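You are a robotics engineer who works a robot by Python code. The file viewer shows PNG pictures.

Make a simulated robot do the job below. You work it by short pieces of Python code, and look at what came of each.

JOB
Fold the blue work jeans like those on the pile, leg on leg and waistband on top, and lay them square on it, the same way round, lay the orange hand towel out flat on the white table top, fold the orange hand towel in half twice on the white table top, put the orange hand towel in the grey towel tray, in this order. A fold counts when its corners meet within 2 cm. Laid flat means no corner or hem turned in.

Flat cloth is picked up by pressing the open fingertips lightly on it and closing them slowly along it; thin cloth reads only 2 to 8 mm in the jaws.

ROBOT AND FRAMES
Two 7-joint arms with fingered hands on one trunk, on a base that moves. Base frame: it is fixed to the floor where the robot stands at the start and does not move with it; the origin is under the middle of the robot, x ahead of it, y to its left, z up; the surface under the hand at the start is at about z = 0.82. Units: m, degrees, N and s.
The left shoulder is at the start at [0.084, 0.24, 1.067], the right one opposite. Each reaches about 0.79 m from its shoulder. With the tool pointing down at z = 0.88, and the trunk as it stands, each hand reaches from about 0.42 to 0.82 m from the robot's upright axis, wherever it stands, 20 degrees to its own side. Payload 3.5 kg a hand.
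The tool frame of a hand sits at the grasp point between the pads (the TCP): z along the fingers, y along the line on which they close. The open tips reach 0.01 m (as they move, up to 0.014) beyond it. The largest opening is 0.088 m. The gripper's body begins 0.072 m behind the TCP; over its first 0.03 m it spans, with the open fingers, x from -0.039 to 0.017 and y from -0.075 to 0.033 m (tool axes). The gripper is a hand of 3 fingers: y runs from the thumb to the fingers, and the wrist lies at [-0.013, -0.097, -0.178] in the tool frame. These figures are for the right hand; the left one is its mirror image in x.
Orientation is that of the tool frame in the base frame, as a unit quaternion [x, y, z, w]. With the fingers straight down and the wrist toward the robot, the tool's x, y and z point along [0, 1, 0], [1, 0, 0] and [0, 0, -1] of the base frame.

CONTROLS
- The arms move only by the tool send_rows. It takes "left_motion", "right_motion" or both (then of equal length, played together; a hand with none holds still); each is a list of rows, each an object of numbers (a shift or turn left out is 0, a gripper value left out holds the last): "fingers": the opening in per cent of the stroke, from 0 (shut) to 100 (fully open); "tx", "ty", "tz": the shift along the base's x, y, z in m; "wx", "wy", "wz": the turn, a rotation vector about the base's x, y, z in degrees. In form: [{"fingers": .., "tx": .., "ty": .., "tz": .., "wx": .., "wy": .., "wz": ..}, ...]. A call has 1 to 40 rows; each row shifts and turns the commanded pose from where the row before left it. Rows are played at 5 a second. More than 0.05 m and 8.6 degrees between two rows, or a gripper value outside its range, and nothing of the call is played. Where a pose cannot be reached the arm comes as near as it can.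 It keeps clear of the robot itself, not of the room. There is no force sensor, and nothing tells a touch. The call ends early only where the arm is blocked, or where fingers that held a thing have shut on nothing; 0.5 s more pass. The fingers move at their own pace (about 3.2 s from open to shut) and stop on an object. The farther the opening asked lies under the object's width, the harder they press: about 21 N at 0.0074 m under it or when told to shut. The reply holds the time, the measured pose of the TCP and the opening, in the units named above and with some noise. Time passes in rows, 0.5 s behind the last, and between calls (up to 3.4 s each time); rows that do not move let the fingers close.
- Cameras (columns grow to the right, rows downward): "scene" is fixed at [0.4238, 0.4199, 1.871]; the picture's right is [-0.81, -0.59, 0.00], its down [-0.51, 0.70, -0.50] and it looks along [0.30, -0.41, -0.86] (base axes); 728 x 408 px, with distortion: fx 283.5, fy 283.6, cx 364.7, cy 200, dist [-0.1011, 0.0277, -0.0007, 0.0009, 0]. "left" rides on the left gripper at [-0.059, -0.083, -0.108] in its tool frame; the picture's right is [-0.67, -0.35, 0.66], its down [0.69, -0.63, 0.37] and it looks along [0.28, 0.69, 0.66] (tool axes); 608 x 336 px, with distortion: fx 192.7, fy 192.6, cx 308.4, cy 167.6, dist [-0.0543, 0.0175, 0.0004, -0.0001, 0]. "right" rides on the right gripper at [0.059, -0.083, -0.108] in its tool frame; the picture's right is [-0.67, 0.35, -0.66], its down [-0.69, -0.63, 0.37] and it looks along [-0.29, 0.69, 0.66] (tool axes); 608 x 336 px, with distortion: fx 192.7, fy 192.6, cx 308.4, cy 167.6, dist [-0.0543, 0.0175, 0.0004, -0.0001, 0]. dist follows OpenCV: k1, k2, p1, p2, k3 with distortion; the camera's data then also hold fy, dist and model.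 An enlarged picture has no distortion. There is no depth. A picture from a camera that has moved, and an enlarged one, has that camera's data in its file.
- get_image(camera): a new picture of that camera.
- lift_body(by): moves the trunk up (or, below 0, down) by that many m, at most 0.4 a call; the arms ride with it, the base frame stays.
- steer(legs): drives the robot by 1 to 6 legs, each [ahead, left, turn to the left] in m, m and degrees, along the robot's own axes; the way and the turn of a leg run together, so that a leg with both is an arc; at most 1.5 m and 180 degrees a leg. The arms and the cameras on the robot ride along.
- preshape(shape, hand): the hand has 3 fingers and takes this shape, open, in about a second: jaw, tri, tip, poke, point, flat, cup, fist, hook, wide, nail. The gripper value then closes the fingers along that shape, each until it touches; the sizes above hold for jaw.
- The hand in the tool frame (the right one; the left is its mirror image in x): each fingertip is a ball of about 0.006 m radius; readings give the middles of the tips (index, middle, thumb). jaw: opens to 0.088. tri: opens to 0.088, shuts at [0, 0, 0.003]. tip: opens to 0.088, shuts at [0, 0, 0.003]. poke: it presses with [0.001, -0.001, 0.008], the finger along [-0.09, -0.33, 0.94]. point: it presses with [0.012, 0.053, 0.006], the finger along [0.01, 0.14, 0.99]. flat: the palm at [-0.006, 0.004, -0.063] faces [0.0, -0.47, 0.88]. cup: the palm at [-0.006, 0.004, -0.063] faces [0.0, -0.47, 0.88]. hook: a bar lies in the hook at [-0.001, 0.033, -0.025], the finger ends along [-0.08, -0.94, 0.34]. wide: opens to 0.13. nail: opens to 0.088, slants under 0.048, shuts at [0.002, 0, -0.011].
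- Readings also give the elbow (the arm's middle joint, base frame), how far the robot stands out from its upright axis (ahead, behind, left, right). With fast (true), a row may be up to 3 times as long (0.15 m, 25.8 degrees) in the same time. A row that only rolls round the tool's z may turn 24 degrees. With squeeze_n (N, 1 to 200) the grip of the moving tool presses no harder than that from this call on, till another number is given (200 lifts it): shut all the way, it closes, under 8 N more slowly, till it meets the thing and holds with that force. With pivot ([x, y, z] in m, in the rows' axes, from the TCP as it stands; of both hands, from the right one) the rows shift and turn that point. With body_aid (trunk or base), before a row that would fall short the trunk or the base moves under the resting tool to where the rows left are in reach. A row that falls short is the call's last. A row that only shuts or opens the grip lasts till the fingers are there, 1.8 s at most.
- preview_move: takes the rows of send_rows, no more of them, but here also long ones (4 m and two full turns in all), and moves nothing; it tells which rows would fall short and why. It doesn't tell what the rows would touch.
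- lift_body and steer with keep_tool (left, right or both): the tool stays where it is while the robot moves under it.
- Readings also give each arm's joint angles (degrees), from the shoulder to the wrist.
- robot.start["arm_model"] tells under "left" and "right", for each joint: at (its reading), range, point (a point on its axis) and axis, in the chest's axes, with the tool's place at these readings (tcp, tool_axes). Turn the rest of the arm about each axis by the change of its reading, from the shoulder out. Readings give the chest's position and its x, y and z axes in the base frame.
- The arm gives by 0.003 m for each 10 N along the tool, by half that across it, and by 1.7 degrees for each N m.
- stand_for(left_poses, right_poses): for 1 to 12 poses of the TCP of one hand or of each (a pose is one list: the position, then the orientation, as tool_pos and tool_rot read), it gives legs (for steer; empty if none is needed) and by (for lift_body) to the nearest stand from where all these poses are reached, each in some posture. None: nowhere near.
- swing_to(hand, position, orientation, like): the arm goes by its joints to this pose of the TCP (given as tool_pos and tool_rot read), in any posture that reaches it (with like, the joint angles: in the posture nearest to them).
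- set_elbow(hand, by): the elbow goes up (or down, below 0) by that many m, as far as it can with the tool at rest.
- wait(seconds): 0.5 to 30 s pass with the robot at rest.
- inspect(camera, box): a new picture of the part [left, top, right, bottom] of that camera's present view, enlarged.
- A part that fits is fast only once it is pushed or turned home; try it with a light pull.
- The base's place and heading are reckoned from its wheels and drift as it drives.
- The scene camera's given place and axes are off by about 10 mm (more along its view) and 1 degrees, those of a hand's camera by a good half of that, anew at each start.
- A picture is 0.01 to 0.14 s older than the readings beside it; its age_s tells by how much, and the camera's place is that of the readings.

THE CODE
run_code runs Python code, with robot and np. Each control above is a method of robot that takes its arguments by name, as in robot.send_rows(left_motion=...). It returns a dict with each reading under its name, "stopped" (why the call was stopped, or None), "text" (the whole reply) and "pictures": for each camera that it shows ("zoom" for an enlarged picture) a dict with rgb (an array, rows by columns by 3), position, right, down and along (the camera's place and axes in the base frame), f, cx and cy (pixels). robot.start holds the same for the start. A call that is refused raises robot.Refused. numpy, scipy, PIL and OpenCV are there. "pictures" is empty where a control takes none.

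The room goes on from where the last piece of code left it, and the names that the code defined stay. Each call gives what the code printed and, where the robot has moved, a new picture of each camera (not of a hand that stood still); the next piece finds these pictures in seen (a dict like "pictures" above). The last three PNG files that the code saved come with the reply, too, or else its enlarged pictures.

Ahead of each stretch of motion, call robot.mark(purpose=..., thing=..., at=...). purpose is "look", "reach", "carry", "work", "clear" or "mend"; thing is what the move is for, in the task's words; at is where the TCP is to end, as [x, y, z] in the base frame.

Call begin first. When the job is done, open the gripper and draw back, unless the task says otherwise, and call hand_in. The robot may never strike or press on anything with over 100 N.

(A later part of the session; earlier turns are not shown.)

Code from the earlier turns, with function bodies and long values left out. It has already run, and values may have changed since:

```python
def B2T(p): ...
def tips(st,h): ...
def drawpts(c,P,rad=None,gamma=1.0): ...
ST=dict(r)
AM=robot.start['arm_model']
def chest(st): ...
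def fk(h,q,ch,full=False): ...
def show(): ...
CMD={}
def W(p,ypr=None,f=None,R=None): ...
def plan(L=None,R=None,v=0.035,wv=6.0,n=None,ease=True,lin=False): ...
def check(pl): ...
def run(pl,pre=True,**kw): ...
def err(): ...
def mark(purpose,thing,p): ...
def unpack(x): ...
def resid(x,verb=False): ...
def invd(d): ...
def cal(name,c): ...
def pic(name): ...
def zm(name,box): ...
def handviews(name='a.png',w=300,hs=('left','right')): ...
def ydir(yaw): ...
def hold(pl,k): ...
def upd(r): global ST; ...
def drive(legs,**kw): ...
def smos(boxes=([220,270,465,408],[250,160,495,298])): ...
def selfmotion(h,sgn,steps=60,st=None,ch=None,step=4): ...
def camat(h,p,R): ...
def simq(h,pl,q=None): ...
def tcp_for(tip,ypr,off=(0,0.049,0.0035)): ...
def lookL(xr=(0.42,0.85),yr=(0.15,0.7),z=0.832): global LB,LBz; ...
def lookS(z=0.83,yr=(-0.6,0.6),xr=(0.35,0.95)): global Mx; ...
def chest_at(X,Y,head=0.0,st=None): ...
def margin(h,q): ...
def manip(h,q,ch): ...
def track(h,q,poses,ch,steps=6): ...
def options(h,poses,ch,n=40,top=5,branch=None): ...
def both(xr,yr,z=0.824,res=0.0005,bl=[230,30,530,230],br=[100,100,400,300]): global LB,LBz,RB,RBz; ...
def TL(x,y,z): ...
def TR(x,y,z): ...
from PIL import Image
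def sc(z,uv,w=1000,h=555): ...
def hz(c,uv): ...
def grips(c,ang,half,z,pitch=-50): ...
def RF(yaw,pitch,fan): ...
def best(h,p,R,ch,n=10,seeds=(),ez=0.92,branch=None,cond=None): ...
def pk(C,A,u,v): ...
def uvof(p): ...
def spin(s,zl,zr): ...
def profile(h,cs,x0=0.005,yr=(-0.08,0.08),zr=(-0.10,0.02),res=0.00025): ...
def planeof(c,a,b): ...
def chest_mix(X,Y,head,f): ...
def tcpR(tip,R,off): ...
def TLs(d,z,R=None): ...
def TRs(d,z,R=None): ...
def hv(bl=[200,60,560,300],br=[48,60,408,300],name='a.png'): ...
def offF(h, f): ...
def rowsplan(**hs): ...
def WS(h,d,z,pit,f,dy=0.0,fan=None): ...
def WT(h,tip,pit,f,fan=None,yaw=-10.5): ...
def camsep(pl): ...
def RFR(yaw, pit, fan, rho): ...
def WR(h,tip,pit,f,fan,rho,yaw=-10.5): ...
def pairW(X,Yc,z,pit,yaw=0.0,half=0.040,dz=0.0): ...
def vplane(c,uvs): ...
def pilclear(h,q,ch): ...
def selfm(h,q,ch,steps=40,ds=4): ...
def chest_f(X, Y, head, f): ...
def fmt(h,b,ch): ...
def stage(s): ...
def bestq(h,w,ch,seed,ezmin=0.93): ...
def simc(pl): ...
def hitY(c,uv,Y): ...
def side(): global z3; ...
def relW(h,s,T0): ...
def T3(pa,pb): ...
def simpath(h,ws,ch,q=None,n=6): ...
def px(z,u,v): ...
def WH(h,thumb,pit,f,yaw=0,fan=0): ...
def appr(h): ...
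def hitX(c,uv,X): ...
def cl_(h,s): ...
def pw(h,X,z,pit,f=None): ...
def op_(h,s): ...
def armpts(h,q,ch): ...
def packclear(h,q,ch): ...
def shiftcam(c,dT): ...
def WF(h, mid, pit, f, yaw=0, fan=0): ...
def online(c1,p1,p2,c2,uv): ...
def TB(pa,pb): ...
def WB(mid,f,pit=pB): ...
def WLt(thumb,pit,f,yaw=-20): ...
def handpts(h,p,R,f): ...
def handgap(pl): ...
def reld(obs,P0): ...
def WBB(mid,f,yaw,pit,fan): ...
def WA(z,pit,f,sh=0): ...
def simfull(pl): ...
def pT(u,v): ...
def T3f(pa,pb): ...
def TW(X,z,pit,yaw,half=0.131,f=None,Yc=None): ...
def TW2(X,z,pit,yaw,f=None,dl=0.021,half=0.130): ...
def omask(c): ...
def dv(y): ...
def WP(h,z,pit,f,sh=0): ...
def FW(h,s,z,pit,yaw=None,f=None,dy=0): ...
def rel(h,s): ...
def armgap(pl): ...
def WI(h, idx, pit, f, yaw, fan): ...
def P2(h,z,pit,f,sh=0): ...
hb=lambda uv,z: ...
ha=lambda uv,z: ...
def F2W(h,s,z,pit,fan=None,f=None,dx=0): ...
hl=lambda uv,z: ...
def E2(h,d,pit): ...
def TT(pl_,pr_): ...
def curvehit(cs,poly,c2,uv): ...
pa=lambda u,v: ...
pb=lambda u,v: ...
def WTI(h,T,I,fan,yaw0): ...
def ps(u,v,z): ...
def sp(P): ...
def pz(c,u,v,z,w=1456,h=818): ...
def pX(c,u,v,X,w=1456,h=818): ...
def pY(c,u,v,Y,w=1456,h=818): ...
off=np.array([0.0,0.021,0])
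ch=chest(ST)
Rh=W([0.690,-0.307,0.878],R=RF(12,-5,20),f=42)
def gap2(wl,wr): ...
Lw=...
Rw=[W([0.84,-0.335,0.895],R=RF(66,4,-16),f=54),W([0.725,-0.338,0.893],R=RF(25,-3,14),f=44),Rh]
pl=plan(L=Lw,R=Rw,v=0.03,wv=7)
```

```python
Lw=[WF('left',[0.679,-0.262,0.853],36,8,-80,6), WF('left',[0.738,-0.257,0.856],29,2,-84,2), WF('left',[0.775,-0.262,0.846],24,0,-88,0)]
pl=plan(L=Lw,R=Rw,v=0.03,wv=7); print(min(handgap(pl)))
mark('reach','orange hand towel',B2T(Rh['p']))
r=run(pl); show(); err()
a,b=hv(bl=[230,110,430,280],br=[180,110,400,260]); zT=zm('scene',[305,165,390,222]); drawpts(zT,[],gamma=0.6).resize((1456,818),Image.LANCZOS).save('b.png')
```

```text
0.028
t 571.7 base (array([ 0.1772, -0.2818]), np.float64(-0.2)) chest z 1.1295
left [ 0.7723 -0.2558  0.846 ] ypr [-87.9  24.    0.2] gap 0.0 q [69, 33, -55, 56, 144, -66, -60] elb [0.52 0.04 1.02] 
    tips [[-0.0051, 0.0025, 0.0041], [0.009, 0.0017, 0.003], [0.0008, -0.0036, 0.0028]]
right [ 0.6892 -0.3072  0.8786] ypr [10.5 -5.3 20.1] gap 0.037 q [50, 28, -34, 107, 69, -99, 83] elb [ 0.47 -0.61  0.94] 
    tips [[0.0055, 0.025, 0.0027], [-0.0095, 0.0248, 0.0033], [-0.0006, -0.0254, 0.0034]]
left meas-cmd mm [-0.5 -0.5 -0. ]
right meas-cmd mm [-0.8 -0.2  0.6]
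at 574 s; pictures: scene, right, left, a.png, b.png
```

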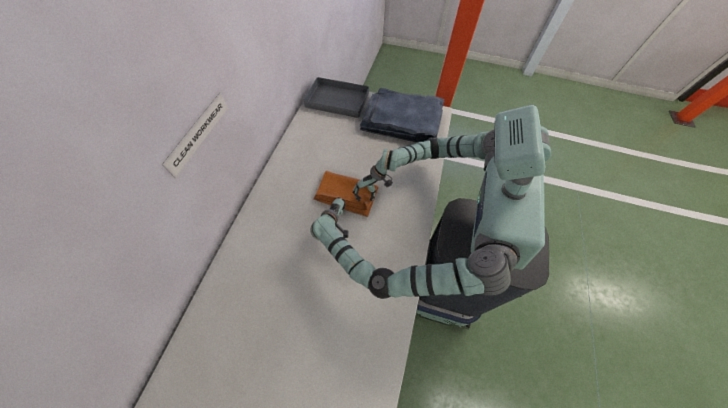

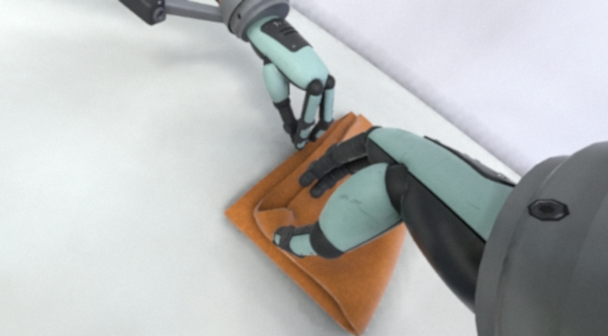

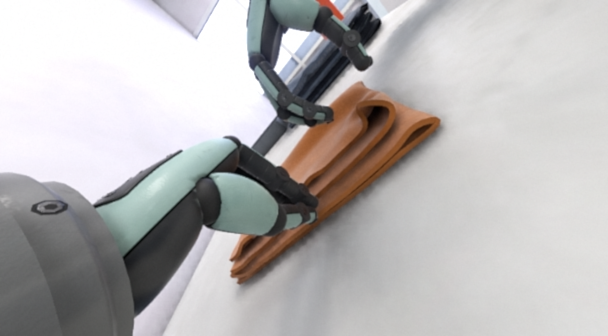

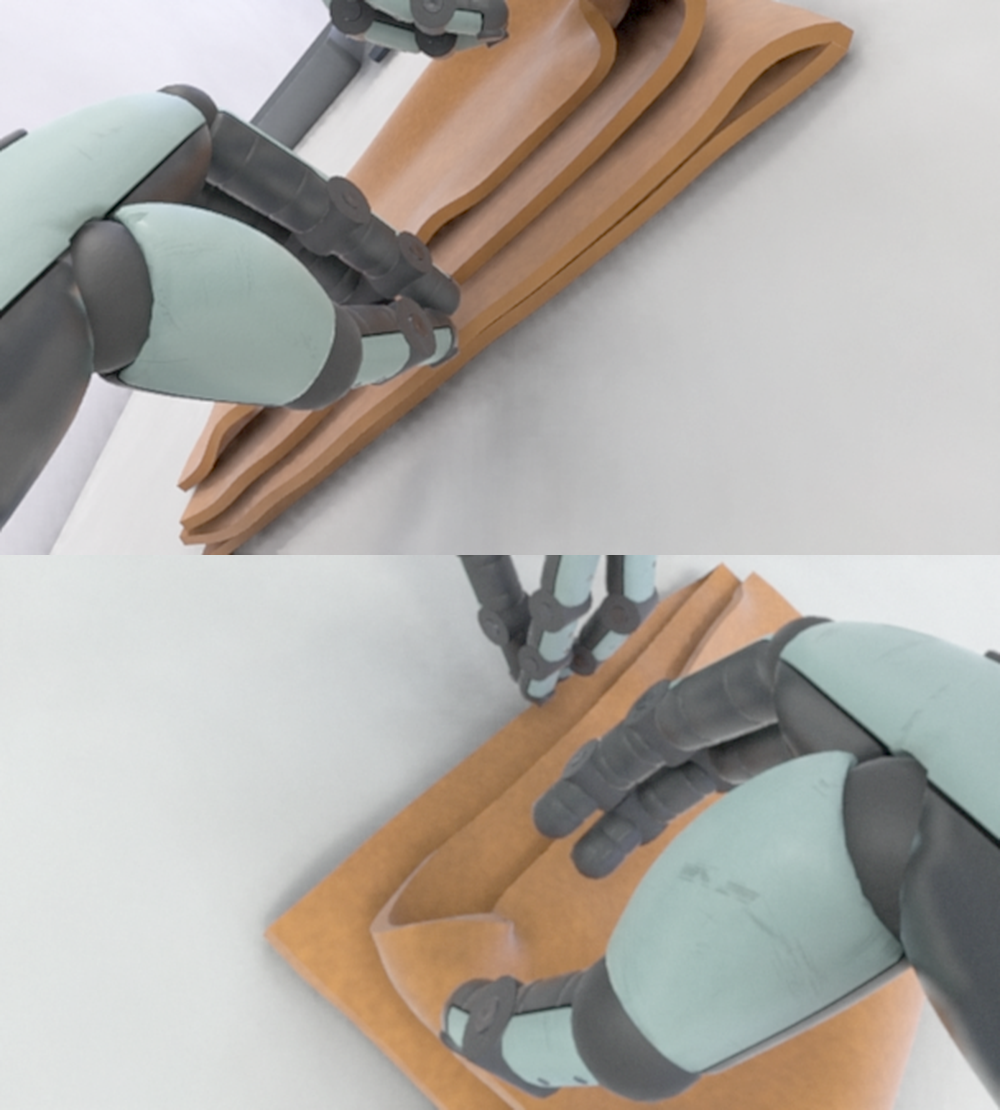

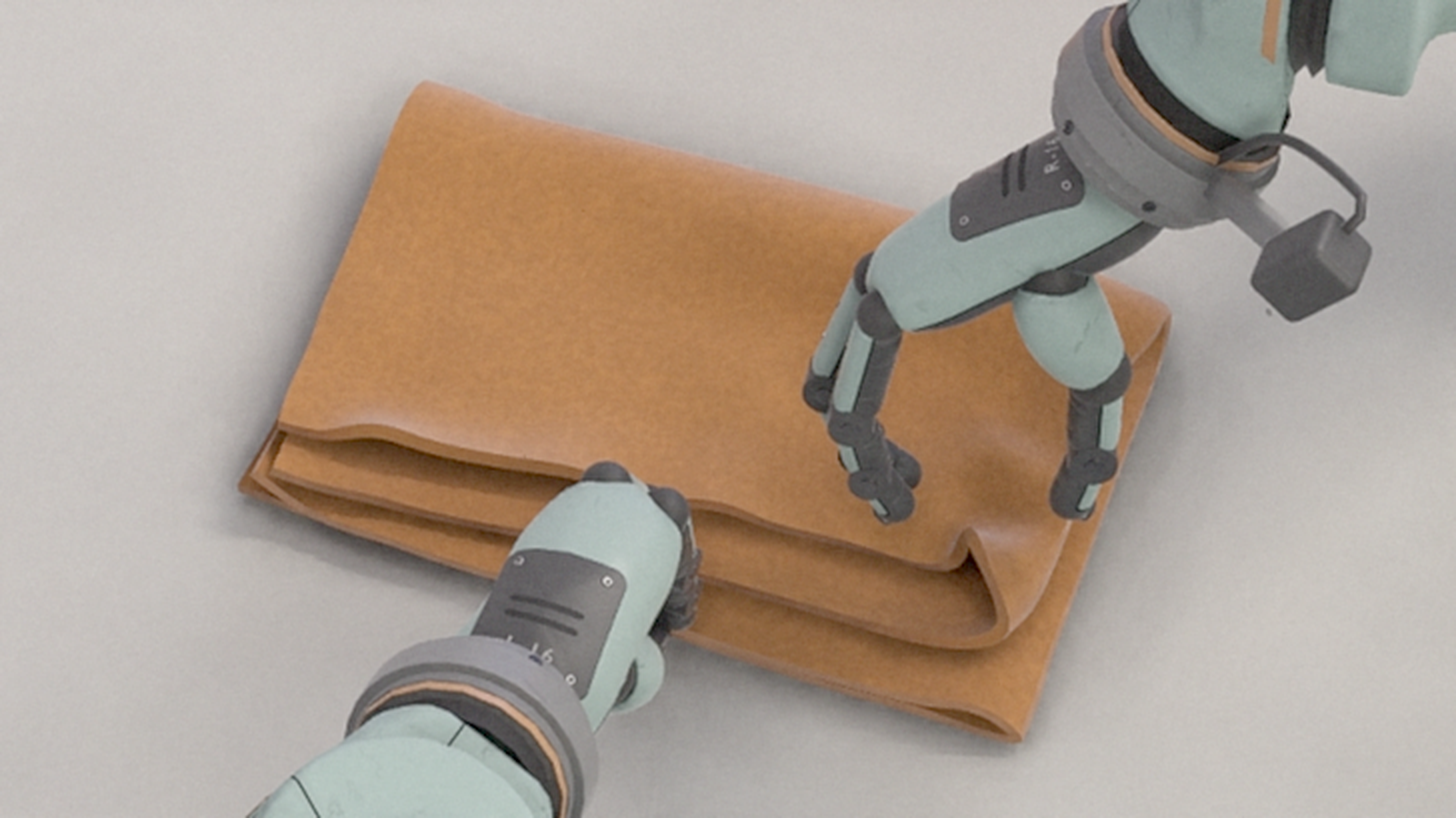

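```python
a,b=hv(bl=[335,75,455,150],br=[215,170,335,250])
```

```text
at 577 s; pictures: a.png
```

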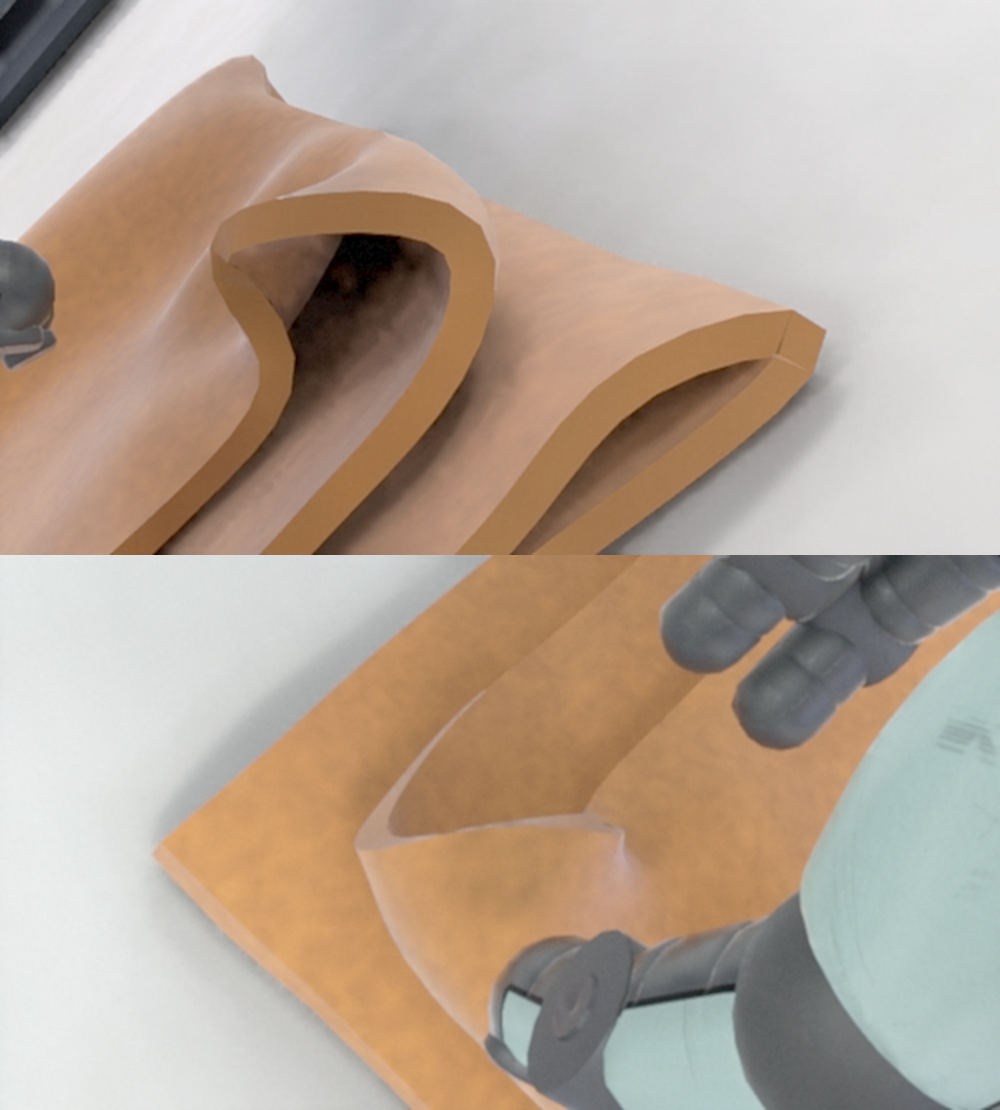

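```python
print('bottom corner',T3((826,330),(153,853)))
print('crease',T3((483,228),(356,845)),T3((448,201),(365,850)))
print('peak',T3((220,225),(622,832)),T3((212,255),(622,830)))
print('L4 base',T3((262,370),(588,810)))
print(B2T(tips(ST,'right')).round(4),B2T(tips(ST,'left')).round(4))
for uv in [(497,265),(470,372),(400,465),(315,553)]: print('L3 lower edge',uv,[ha(uv,z) for z in (0.829,0.833)])
for uv in [(483,692),(560,622),(640,557)]: print('L3',hb(uv,0.835))
for uv in [(300,722),(490,557)]: print('L2',hb(uv,0.830))
```

```text
bottom corner (array([ 0.662 , -0.2594,  0.8254]), array([0.0023, 0.0023]))
crease (array([ 0.6738, -0.2806,  0.8462]), array([0.0021, 0.0021])) (array([ 0.6736, -0.2826,  0.8499]), array([0.0028, 0.0028]))
peak (array([ 0.6913, -0.3041,  0.8595]), array([0.0007, 0.0007])) (array([ 0.6934, -0.304 ,  0.8573]), array([0.0015, 0.0015]))
L4 base (array([ 0.6985, -0.2984,  0.8448]), array([0.0014, 0.0014]))
[[ 0.7122 -0.2959  0.8758]
 [ 0.7145 -0.3096  0.8701]
 [ 0.6641 -0.312   0.8774]] [[ 0.7673 -0.2599  0.8433]
 [ 0.7814 -0.2582  0.844 ]
 [ 0.773  -0.2536  0.842 ]]
L3 lower edge (497, 265) [[0.6717, -0.309, 0.829], [0.6732, -0.3009, 0.833]]
L3 lower edge (470, 372) [[0.6839, -0.2937, 0.829], [0.6848, -0.2863, 0.833]]
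L3 lower edge (400, 465) [[0.6965, -0.2888, 0.829], [0.6968, -0.2816, 0.833]]
L3 lower edge (315, 553) [[0.7099, -0.287, 0.829], [0.7096, -0.28, 0.833]]
L3 [0.7044, -0.2746, 0.835]
L3 [0.722, -0.2747, 0.835]
L3 [0.7414, -0.2758, 0.835]
L2 [0.6844, -0.259, 0.83]
L2 [0.7254, -0.2582, 0.83]
at 577 s; pictures: none, as the robot has not moved
```

```python
pL=B2T(CMD['left'][0]); RL=CMD['left'][1]
PINW=W(pL+[0,-0.0045,-0.0118],R=RL,f=0)
TH0=np.array([0.6595,-0.3135,0.8412])
w0=WH('right',TH0+[0,0,0.016],6,27,8,12); w1=WH('right',TH0,8,25,8,10)
pl=plan(L=[W(pL+[0,-0.004,-0.004],R=RL,f=0),PINW],R=[w0,w1],v=0.008,wv=2.5)
print(len(pl['left']['rows']),check(pl),min(handgap(pl))); simfull(pl)
Q=w1['R']; print('tips at start',[B2T(w1['p']+Q@np.array(o)).round(4) for o in ([0.005,0.017,0.003],[-0.009,0.017,0.003],[0,-0.0178,0.0025])])
mark('work','orange hand towel',B2T(w1['p']))
r=run(pl); show(); err(); print(B2T(tips(ST,'right')).round(4),B2T(tips(ST,'left')).round(4))
a,b=hv(bl=[290,60,470,230],br=[215,130,375,260])
```

```text
10 ['every row is in reach'] 0.029
left maxerr 0.0 minmargin 20 maxdq 1 tabl 0.113 pack 0.586
     [69, 32, -55, 54, 144, -68, -61] [0.52, 0.03, 1.02]
     [69, 32, -55, 53, 144, -68, -61] [0.53, 0.03, 1.02]
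     [69, 31, -55, 53, 144, -67, -61] [0.53, 0.03, 1.02]
     [69, 31, -55, 53, 144, -67, -62] [0.53, 0.03, 1.01]
     [68, 30, -55, 52, 144, -68, -62] [0.52, 0.02, 1.01]
     [68, 30, -55, 51, 144, -68, -63] [0.52, 0.02, 1.01]
right maxerr 0.0002 minmargin 30 maxdq 4 tabl 0.092 pack 0.123
     [50, 27, -34, 106, 68, -99, 83] [0.47, -0.61, 0.93]
     [49, 27, -36, 110, 63, -99, 85] [0.46, -0.61, 0.93]
     [47, 27, -38, 112, 56, -99, 87] [0.46, -0.61, 0.92]
     [45, 27, -40, 114, 49, -99, 88] [0.45, -0.61, 0.91]
     [44, 27, -42, 114, 44, -97, 87] [0.44, -0.61, 0.91]
     [44, 27, -43, 114, 43, -97, 87] [0.44, -0.61, 0.91]
tips at start [array([ 0.6928, -0.3038,  0.8464]), array([ 0.6951, -0.3174,  0.844 ]), array([ 0.6595, -0.3135,  0.8412])]
t 582.0 base (array([ 0.1772, -0.2818]), np.float64(-0.2)) chest z 1.1294
left [ 0.7723 -0.2603  0.8346] ypr [-87.9  24.    0.2] gap 0.0 q [68, 31, -55, 54, 143, -66, -62] elb [0.52 0.03 1.01] 
    tips [[-0.0043, 0.0008, 0.0031], [0.0103, -0.001, 0.0029], [0.0015, -0.0003, 0.0022]]
right [ 0.6759 -0.3119  0.8459] ypr [9.6 7.9 9.8] gap 0.0238 q [43, 26, -42, 115, 43, -98, 87] elb [ 0.44 -0.61  0.91] 
    tips [[0.0046, 0.0169, 0.003], [-0.0093, 0.0183, 0.003], [0.0005, -0.0177, 0.0014]]
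left meas-cmd mm [-0.5 -0.5  0.4]
right meas-cmd mm [-0.7 -0.3 -0.2]
[[ 0.692  -0.3044  0.846 ]
 [ 0.6957 -0.3177  0.8439]
 [ 0.6586 -0.3136  0.8422]] [[ 0.7681 -0.2624  0.8321]
 [ 0.7826 -0.2602  0.8316]
 [ 0.7739 -0.2609  0.8325]]
at 582 s; pictures: scene, right, left, a.png
```

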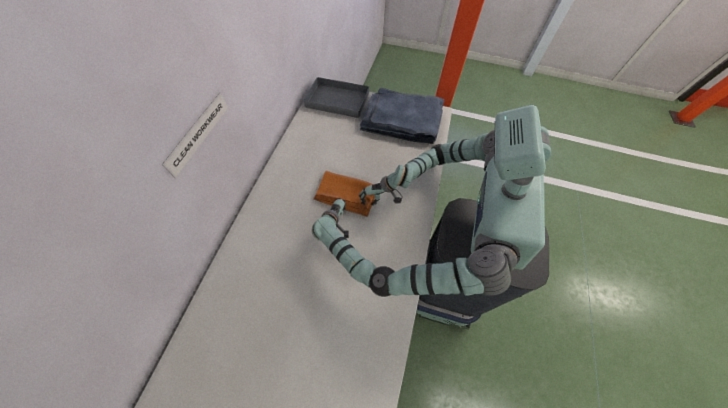

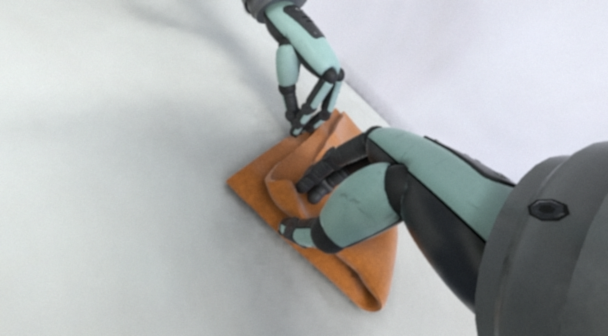

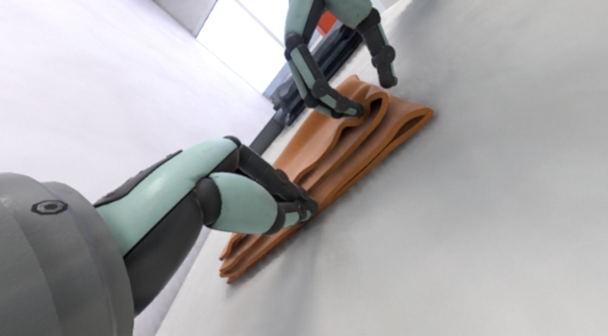

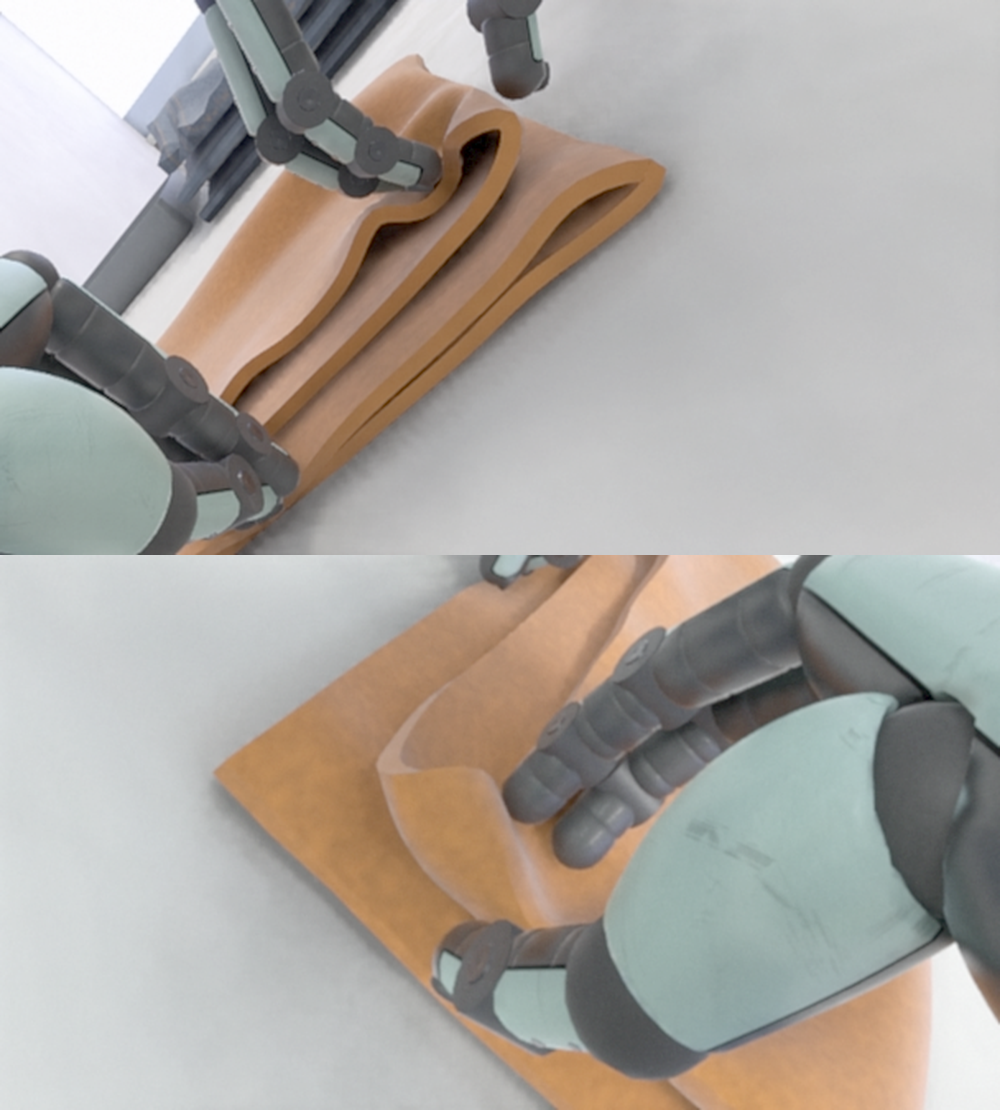

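```python
Rr=CMD['right'][1]; p0=B2T(CMD['right'][0]); p1=np.array([0.6725,-0.3122,0.8455])
ws=[W(p0+(p1-p0)*t,R=Rr,f=f) for t,f in zip([0.17,0.33,0.5,0.67,0.83,1,1,1,1],[21,17,13,9,4.5,0,0,0,0])]
pLp=B2T(CMD['left'][0])+[0,0,-0.0008]
pl=rowsplan(left=[W(pLp,R=RL,f=0)]*len(ws),right=ws)
r=run(pl,squeeze_n=14); show(); err(); print(B2T(tips(ST,'right')).round(4))
a,b=hv(bl=[290,60,470,230],br=[215,130,375,260])
```

```text
t 584.4 base (array([ 0.1772, -0.2818]), np.float64(-0.2)) chest z 1.1294
left [ 0.772  -0.26    0.8343] ypr [-87.9  24.    0.2] gap 0.0 q [68, 31, -55, 54, 143, -66, -62] elb [0.52 0.03 1.01] 
    tips [[-0.0056, 0.0, 0.0018], [0.0092, 0.0011, 0.0028], [0.0021, 0.0004, 0.0021]]
right [ 0.6721 -0.3118  0.8455] ypr [9.6 7.9 9.8] gap 0.0114 q [43, 26, -42, 115, 43, -98, 87] elb [ 0.44 -0.61  0.9 ] 
    tips [[0.0051, 0.0092, 0.0023], [-0.0106, 0.0112, 0.0019], [0.0003, -0.0061, 0.0011]]
left meas-cmd mm [-0.8 -0.2  0.9]
right meas-cmd mm [-0.4  0.4  0. ]
[[ 0.6805 -0.3051  0.8454]
 [ 0.685  -0.3202  0.8434]
 [ 0.6661 -0.3122  0.8437]]
at 584 s; pictures: scene, right, a.png
```

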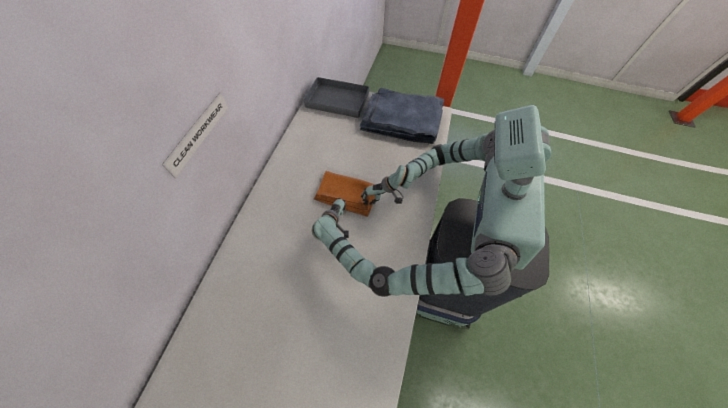

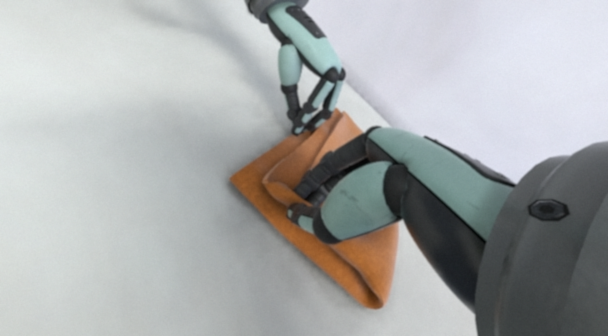

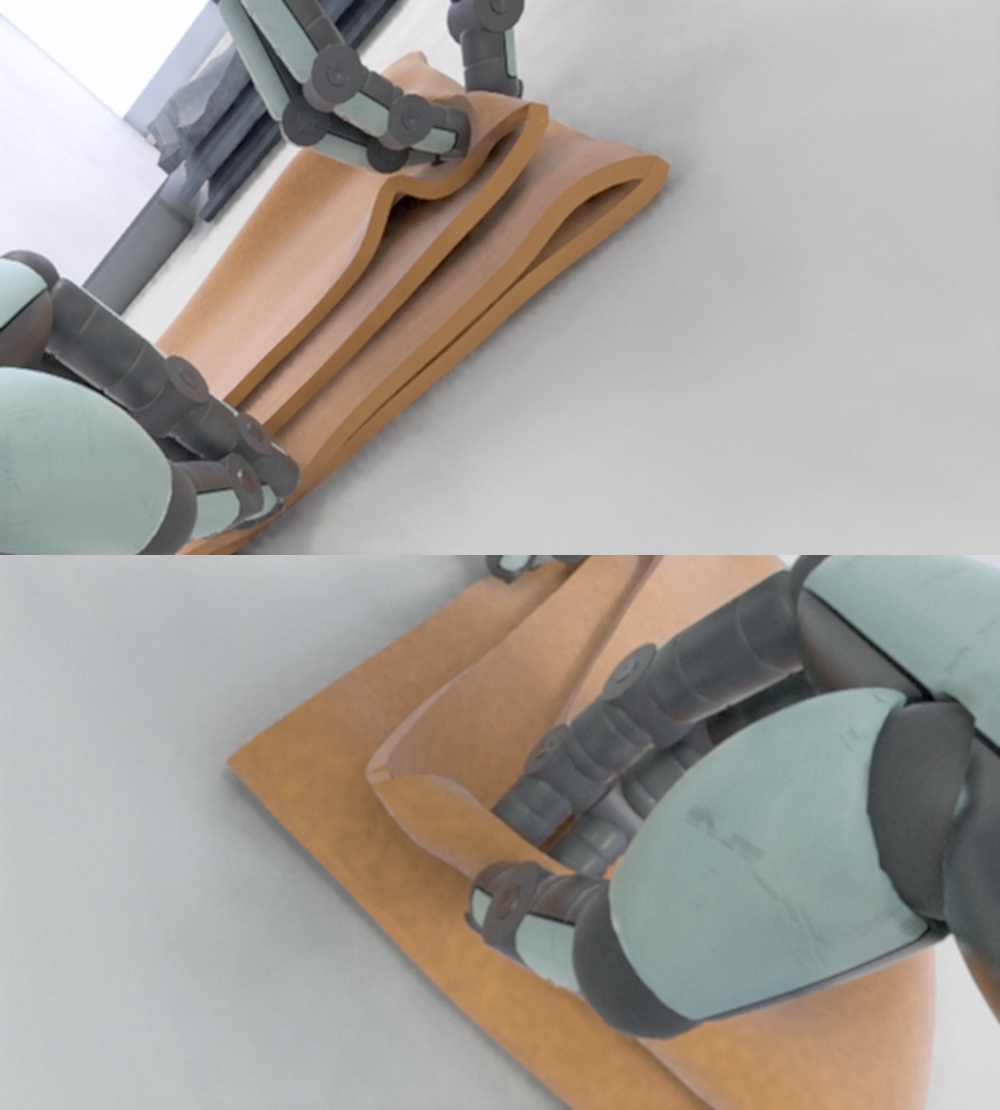

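```python
print('flip',T3((546,108),(368,772)),'bot',T3((668,163),(227,762)))
p0=B2T(CMD['right'][0])
pl=plan(R=[W(p0+[0,0.002,0.005],R=Rr,f=0),W(p0+[-0.002,0.023,0.005],R=Rr,f=0)],v=0.004); print(len(pl['right']['rows']),min(handgap(pl)))
mark('work','orange hand towel',p0+[-0.002,0.023,0.005])
r=run(pl); show(); err()
a,b=hv(bl=[290,60,470,230],br=[215,130,375,260]); zT=zm('scene',[305,165,390,222]); drawpts(zT,[],gamma=0.6).resize((1456,818),Image.LANCZOS).save('b.png')
```

```text
flip (array([ 0.6684, -0.279 ,  0.8422]), array([0.002, 0.002])) bot (array([ 0.6628, -0.2591,  0.8248]), array([0.0024, 0.0024]))
9 0.051
t 586.7 base (array([ 0.1772, -0.2818]), np.float64(-0.2)) chest z 1.1294
left [ 0.7721 -0.26    0.8343] ypr [-87.9  24.    0.2] gap 0.0 q [68, 31, -55, 54, 143, -66, -62] elb [0.52 0.03 1.01] 
    tips [[-0.0056, 0.0, 0.0018], [0.0092, 0.0011, 0.0028], [0.0021, 0.0004, 0.0021]]
right [ 0.6692 -0.289   0.8507] ypr [9.5 7.8 9.7] gap 0.0112 q [44, 22, -43, 114, 43, -102, 89] elb [ 0.44 -0.59  0.9 ] 
    tips [[0.0051, 0.0092, 0.0023], [-0.0096, 0.0107, 0.0024], [0.0003, -0.0061, 0.0011]]
left meas-cmd mm [-0.7 -0.2  0.9]
right meas-cmd mm [-1.3  0.2  0.2]
at 587 s; pictures: scene, right, a.png, b.png
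```

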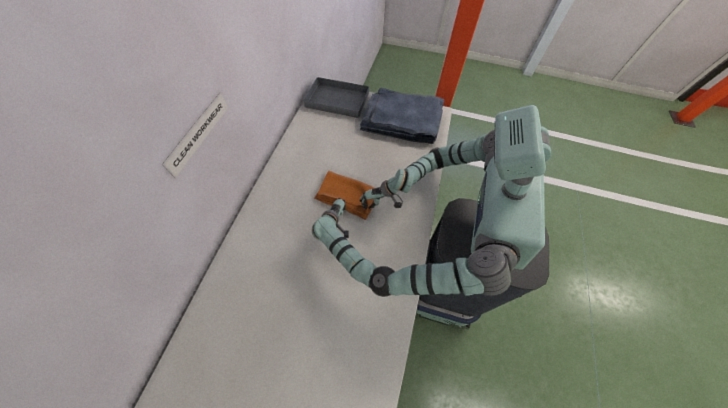

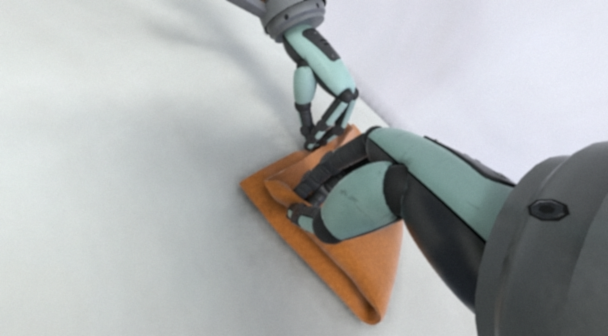

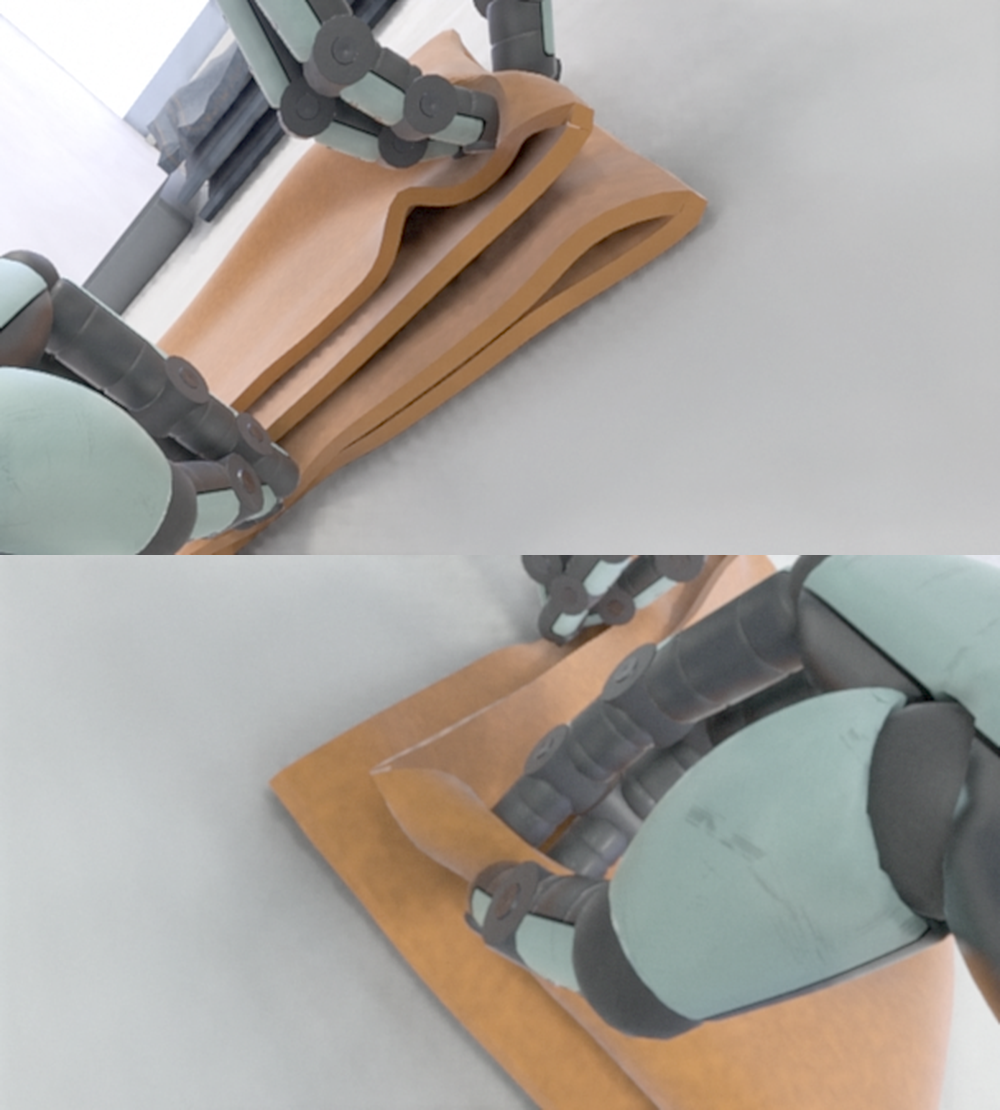

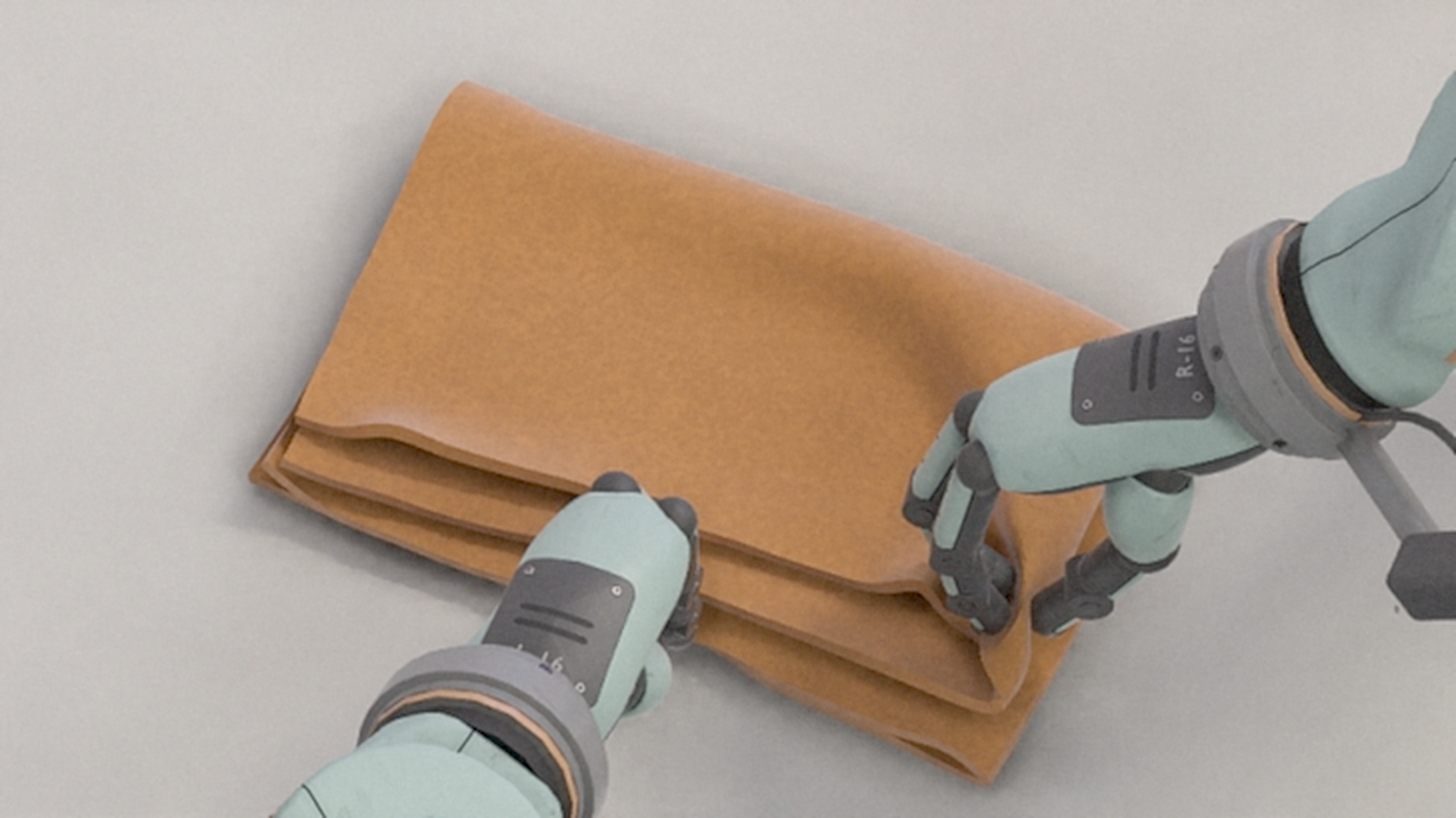

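```python
print('flip',T3((588,112),(372,772)),'bot',T3((707,203),(271,785)))
for nm,u,v,z in [('L1far',249,477,0.82),('L2far',264,465,0.83),('L3far',281,462,0.836),('L4far',296,417,0.846),('bot',990,782,0.823),('flip',998,708,0.847),('spine far',465,82,0.83)]:
    print(nm,np.array(ps(u,v,z))+off)
a,b=hv(bl=[300,50,440,150],br=[230,150,430,336])
```

```text
flip (array([ 0.6689, -0.2567,  0.8449]), array([0.0025, 0.0025])) bot (array([ 0.6672, -0.2434,  0.8238]), array([0.0023, 0.0023]))
L1far [ 0.9129 -0.28    0.82  ]
L2far [ 0.9065 -0.2799  0.83  ]
L3far [ 0.9    -0.2791  0.836 ]
L4far [ 0.8976 -0.2897  0.846 ]
bot [ 0.6703 -0.2385  0.823 ]
flip [ 0.6713 -0.2502  0.847 ]
spine far [ 0.8939 -0.43    0.83  ]
at 587 s; pictures: a.png
```

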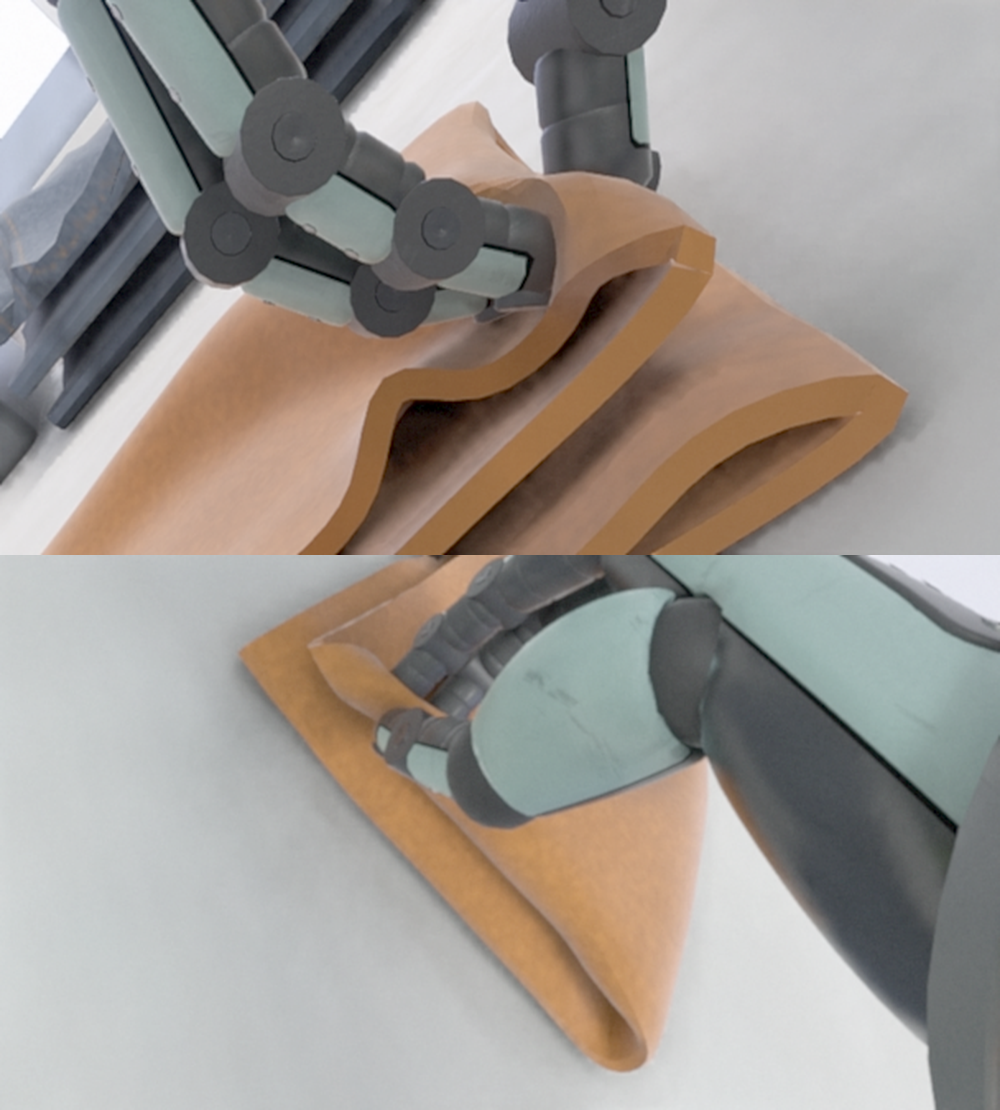

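```python
def WC(tip,pit,yaw,fan=0,h='left'):  # shut cluster
    R=RF(yaw,pit,fan); return W(tcpR(tip,R,[0.002 if h=='left' else -0.002,0.0005,0.0028]),R=R,f=0)
Lw=[WC([0.772,-0.252,0.845],26,-88),WC([0.715,-0.228,0.846],32,-84),WC([0.690,-0.228,0.8295],35,-82)]
pl=plan(L=Lw,v=0.02,wv=4); print(len(pl['left']['rows']),check(pl),handgap(pl)); simfull(pl)
wpush=WC([0.686,-0.250,0.8290],35,-82); print(gap2(wpush,dict(p=CMD['right'][0],R=CMD['right'][1],f=10)), 'cam',B2T(wpush['p']+wpush['R']@[-0.059,-0.083,-0.108]).round(3))
```

```text
8 ['every row is in reach'] [0.051, 0.051, 0.047, 0.041, 0.037, 0.035, 0.034, 0.034]
left maxerr 0.0001 minmargin 18 maxdq 9 tabl 0.087 pack 0.596
     [68, 31, -54, 52, 145, -68, -62] [0.52, 0.03, 1.01]
     [67, 33, -53, 55, 146, -68, -62] [0.52, 0.04, 1.01]
     [64, 36, -52, 61, 145, -65, -62] [0.51, 0.06, 1.0]
     [60, 40, -51, 70, 144, -60, -62] [0.49, 0.08, 1.0]
     [56, 43, -50, 77, 143, -56, -62] [0.48, 0.1, 0.99]
     [52, 45, -49, 82, 142, -52, -63] [0.46, 0.11, 0.98]
     [49, 45, -48, 84, 141, -50, -65] [0.45, 0.12, 0.97]
     [48, 45, -48, 85, 141, -49, -66] [0.44, 0.12, 0.97]
     [48, 45, -48, 85, 141, -49, -66] [0.44, 0.12, 0.97]
(0.011, array([ 0.684, -0.249,  0.859]), array([ 0.681, -0.288,  0.852])) cam [ 0.607 -0.128  0.872]
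at 587 s; pictures: scene
```

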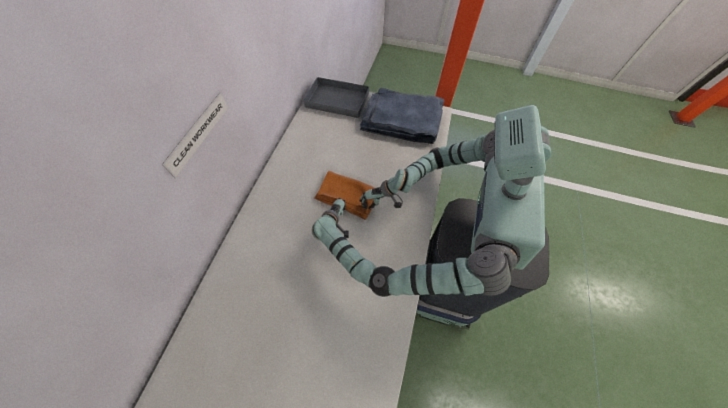

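```python
Lw=[WC([0.775,-0.260,0.842],25,-88),WC([0.755,-0.243,0.848],28,-87),WC([0.708,-0.226,0.843],33,-84),WC([0.690,-0.229,0.8295],35,-82)]
pl=plan(L=Lw,v=0.018,wv=4)
mark('reach','orange hand towel',B2T(Lw[-1]['p'])); r=run(pl)
wp=WC([0.687,-0.246,0.8288],35,-82)
mark('work','orange hand towel',B2T(wp['p'])); r=run(plan(L=[wp],v=0.004)); show(); err(); print(B2T(tips(ST,'left')).round(4))
a,b=hv(bl=[260,120,400,240],br=[215,130,375,260]); zT=zm('scene',[305,165,390,222]); drawpts(zT,[],gamma=0.6).resize((1456,818),Image.LANCZOS).save('b.png')
```

```text
t 590.9 base (array([ 0.1772, -0.2818]), np.float64(-0.2)) chest z 1.1304
left [ 0.6832 -0.2441  0.8311] ypr [-82.1  35.1   0.1] gap 0.0 q [46, 42, -46, 87, 134, -48, -61] elb [0.44 0.11 0.96] 
    tips [[-0.0055, -0.0018, 0.0014], [0.0103, 0.0023, 0.0042], [0.0023, 0.0019, 0.0007]]
right [ 0.6692 -0.2888  0.8506] ypr [9.5 7.8 9.7] gap 0.0112 q [44, 22, -43, 114, 42, -101, 89] elb [ 0.44 -0.59  0.9 ] 
    tips [[0.0051, 0.0092, 0.0023], [-0.0096, 0.0107, 0.0024], [0.0003, -0.0061, 0.0011]]
left meas-cmd mm [-1.5  0.2  0.3]
right meas-cmd mm [-1.3  0.4  0.1]
[[ 0.6777 -0.2442  0.8289]
 [ 0.694  -0.247   0.829 ]
 [ 0.6858 -0.2458  0.8316]]
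at 591 s; pictures: scene, left, a.png, b.png
```

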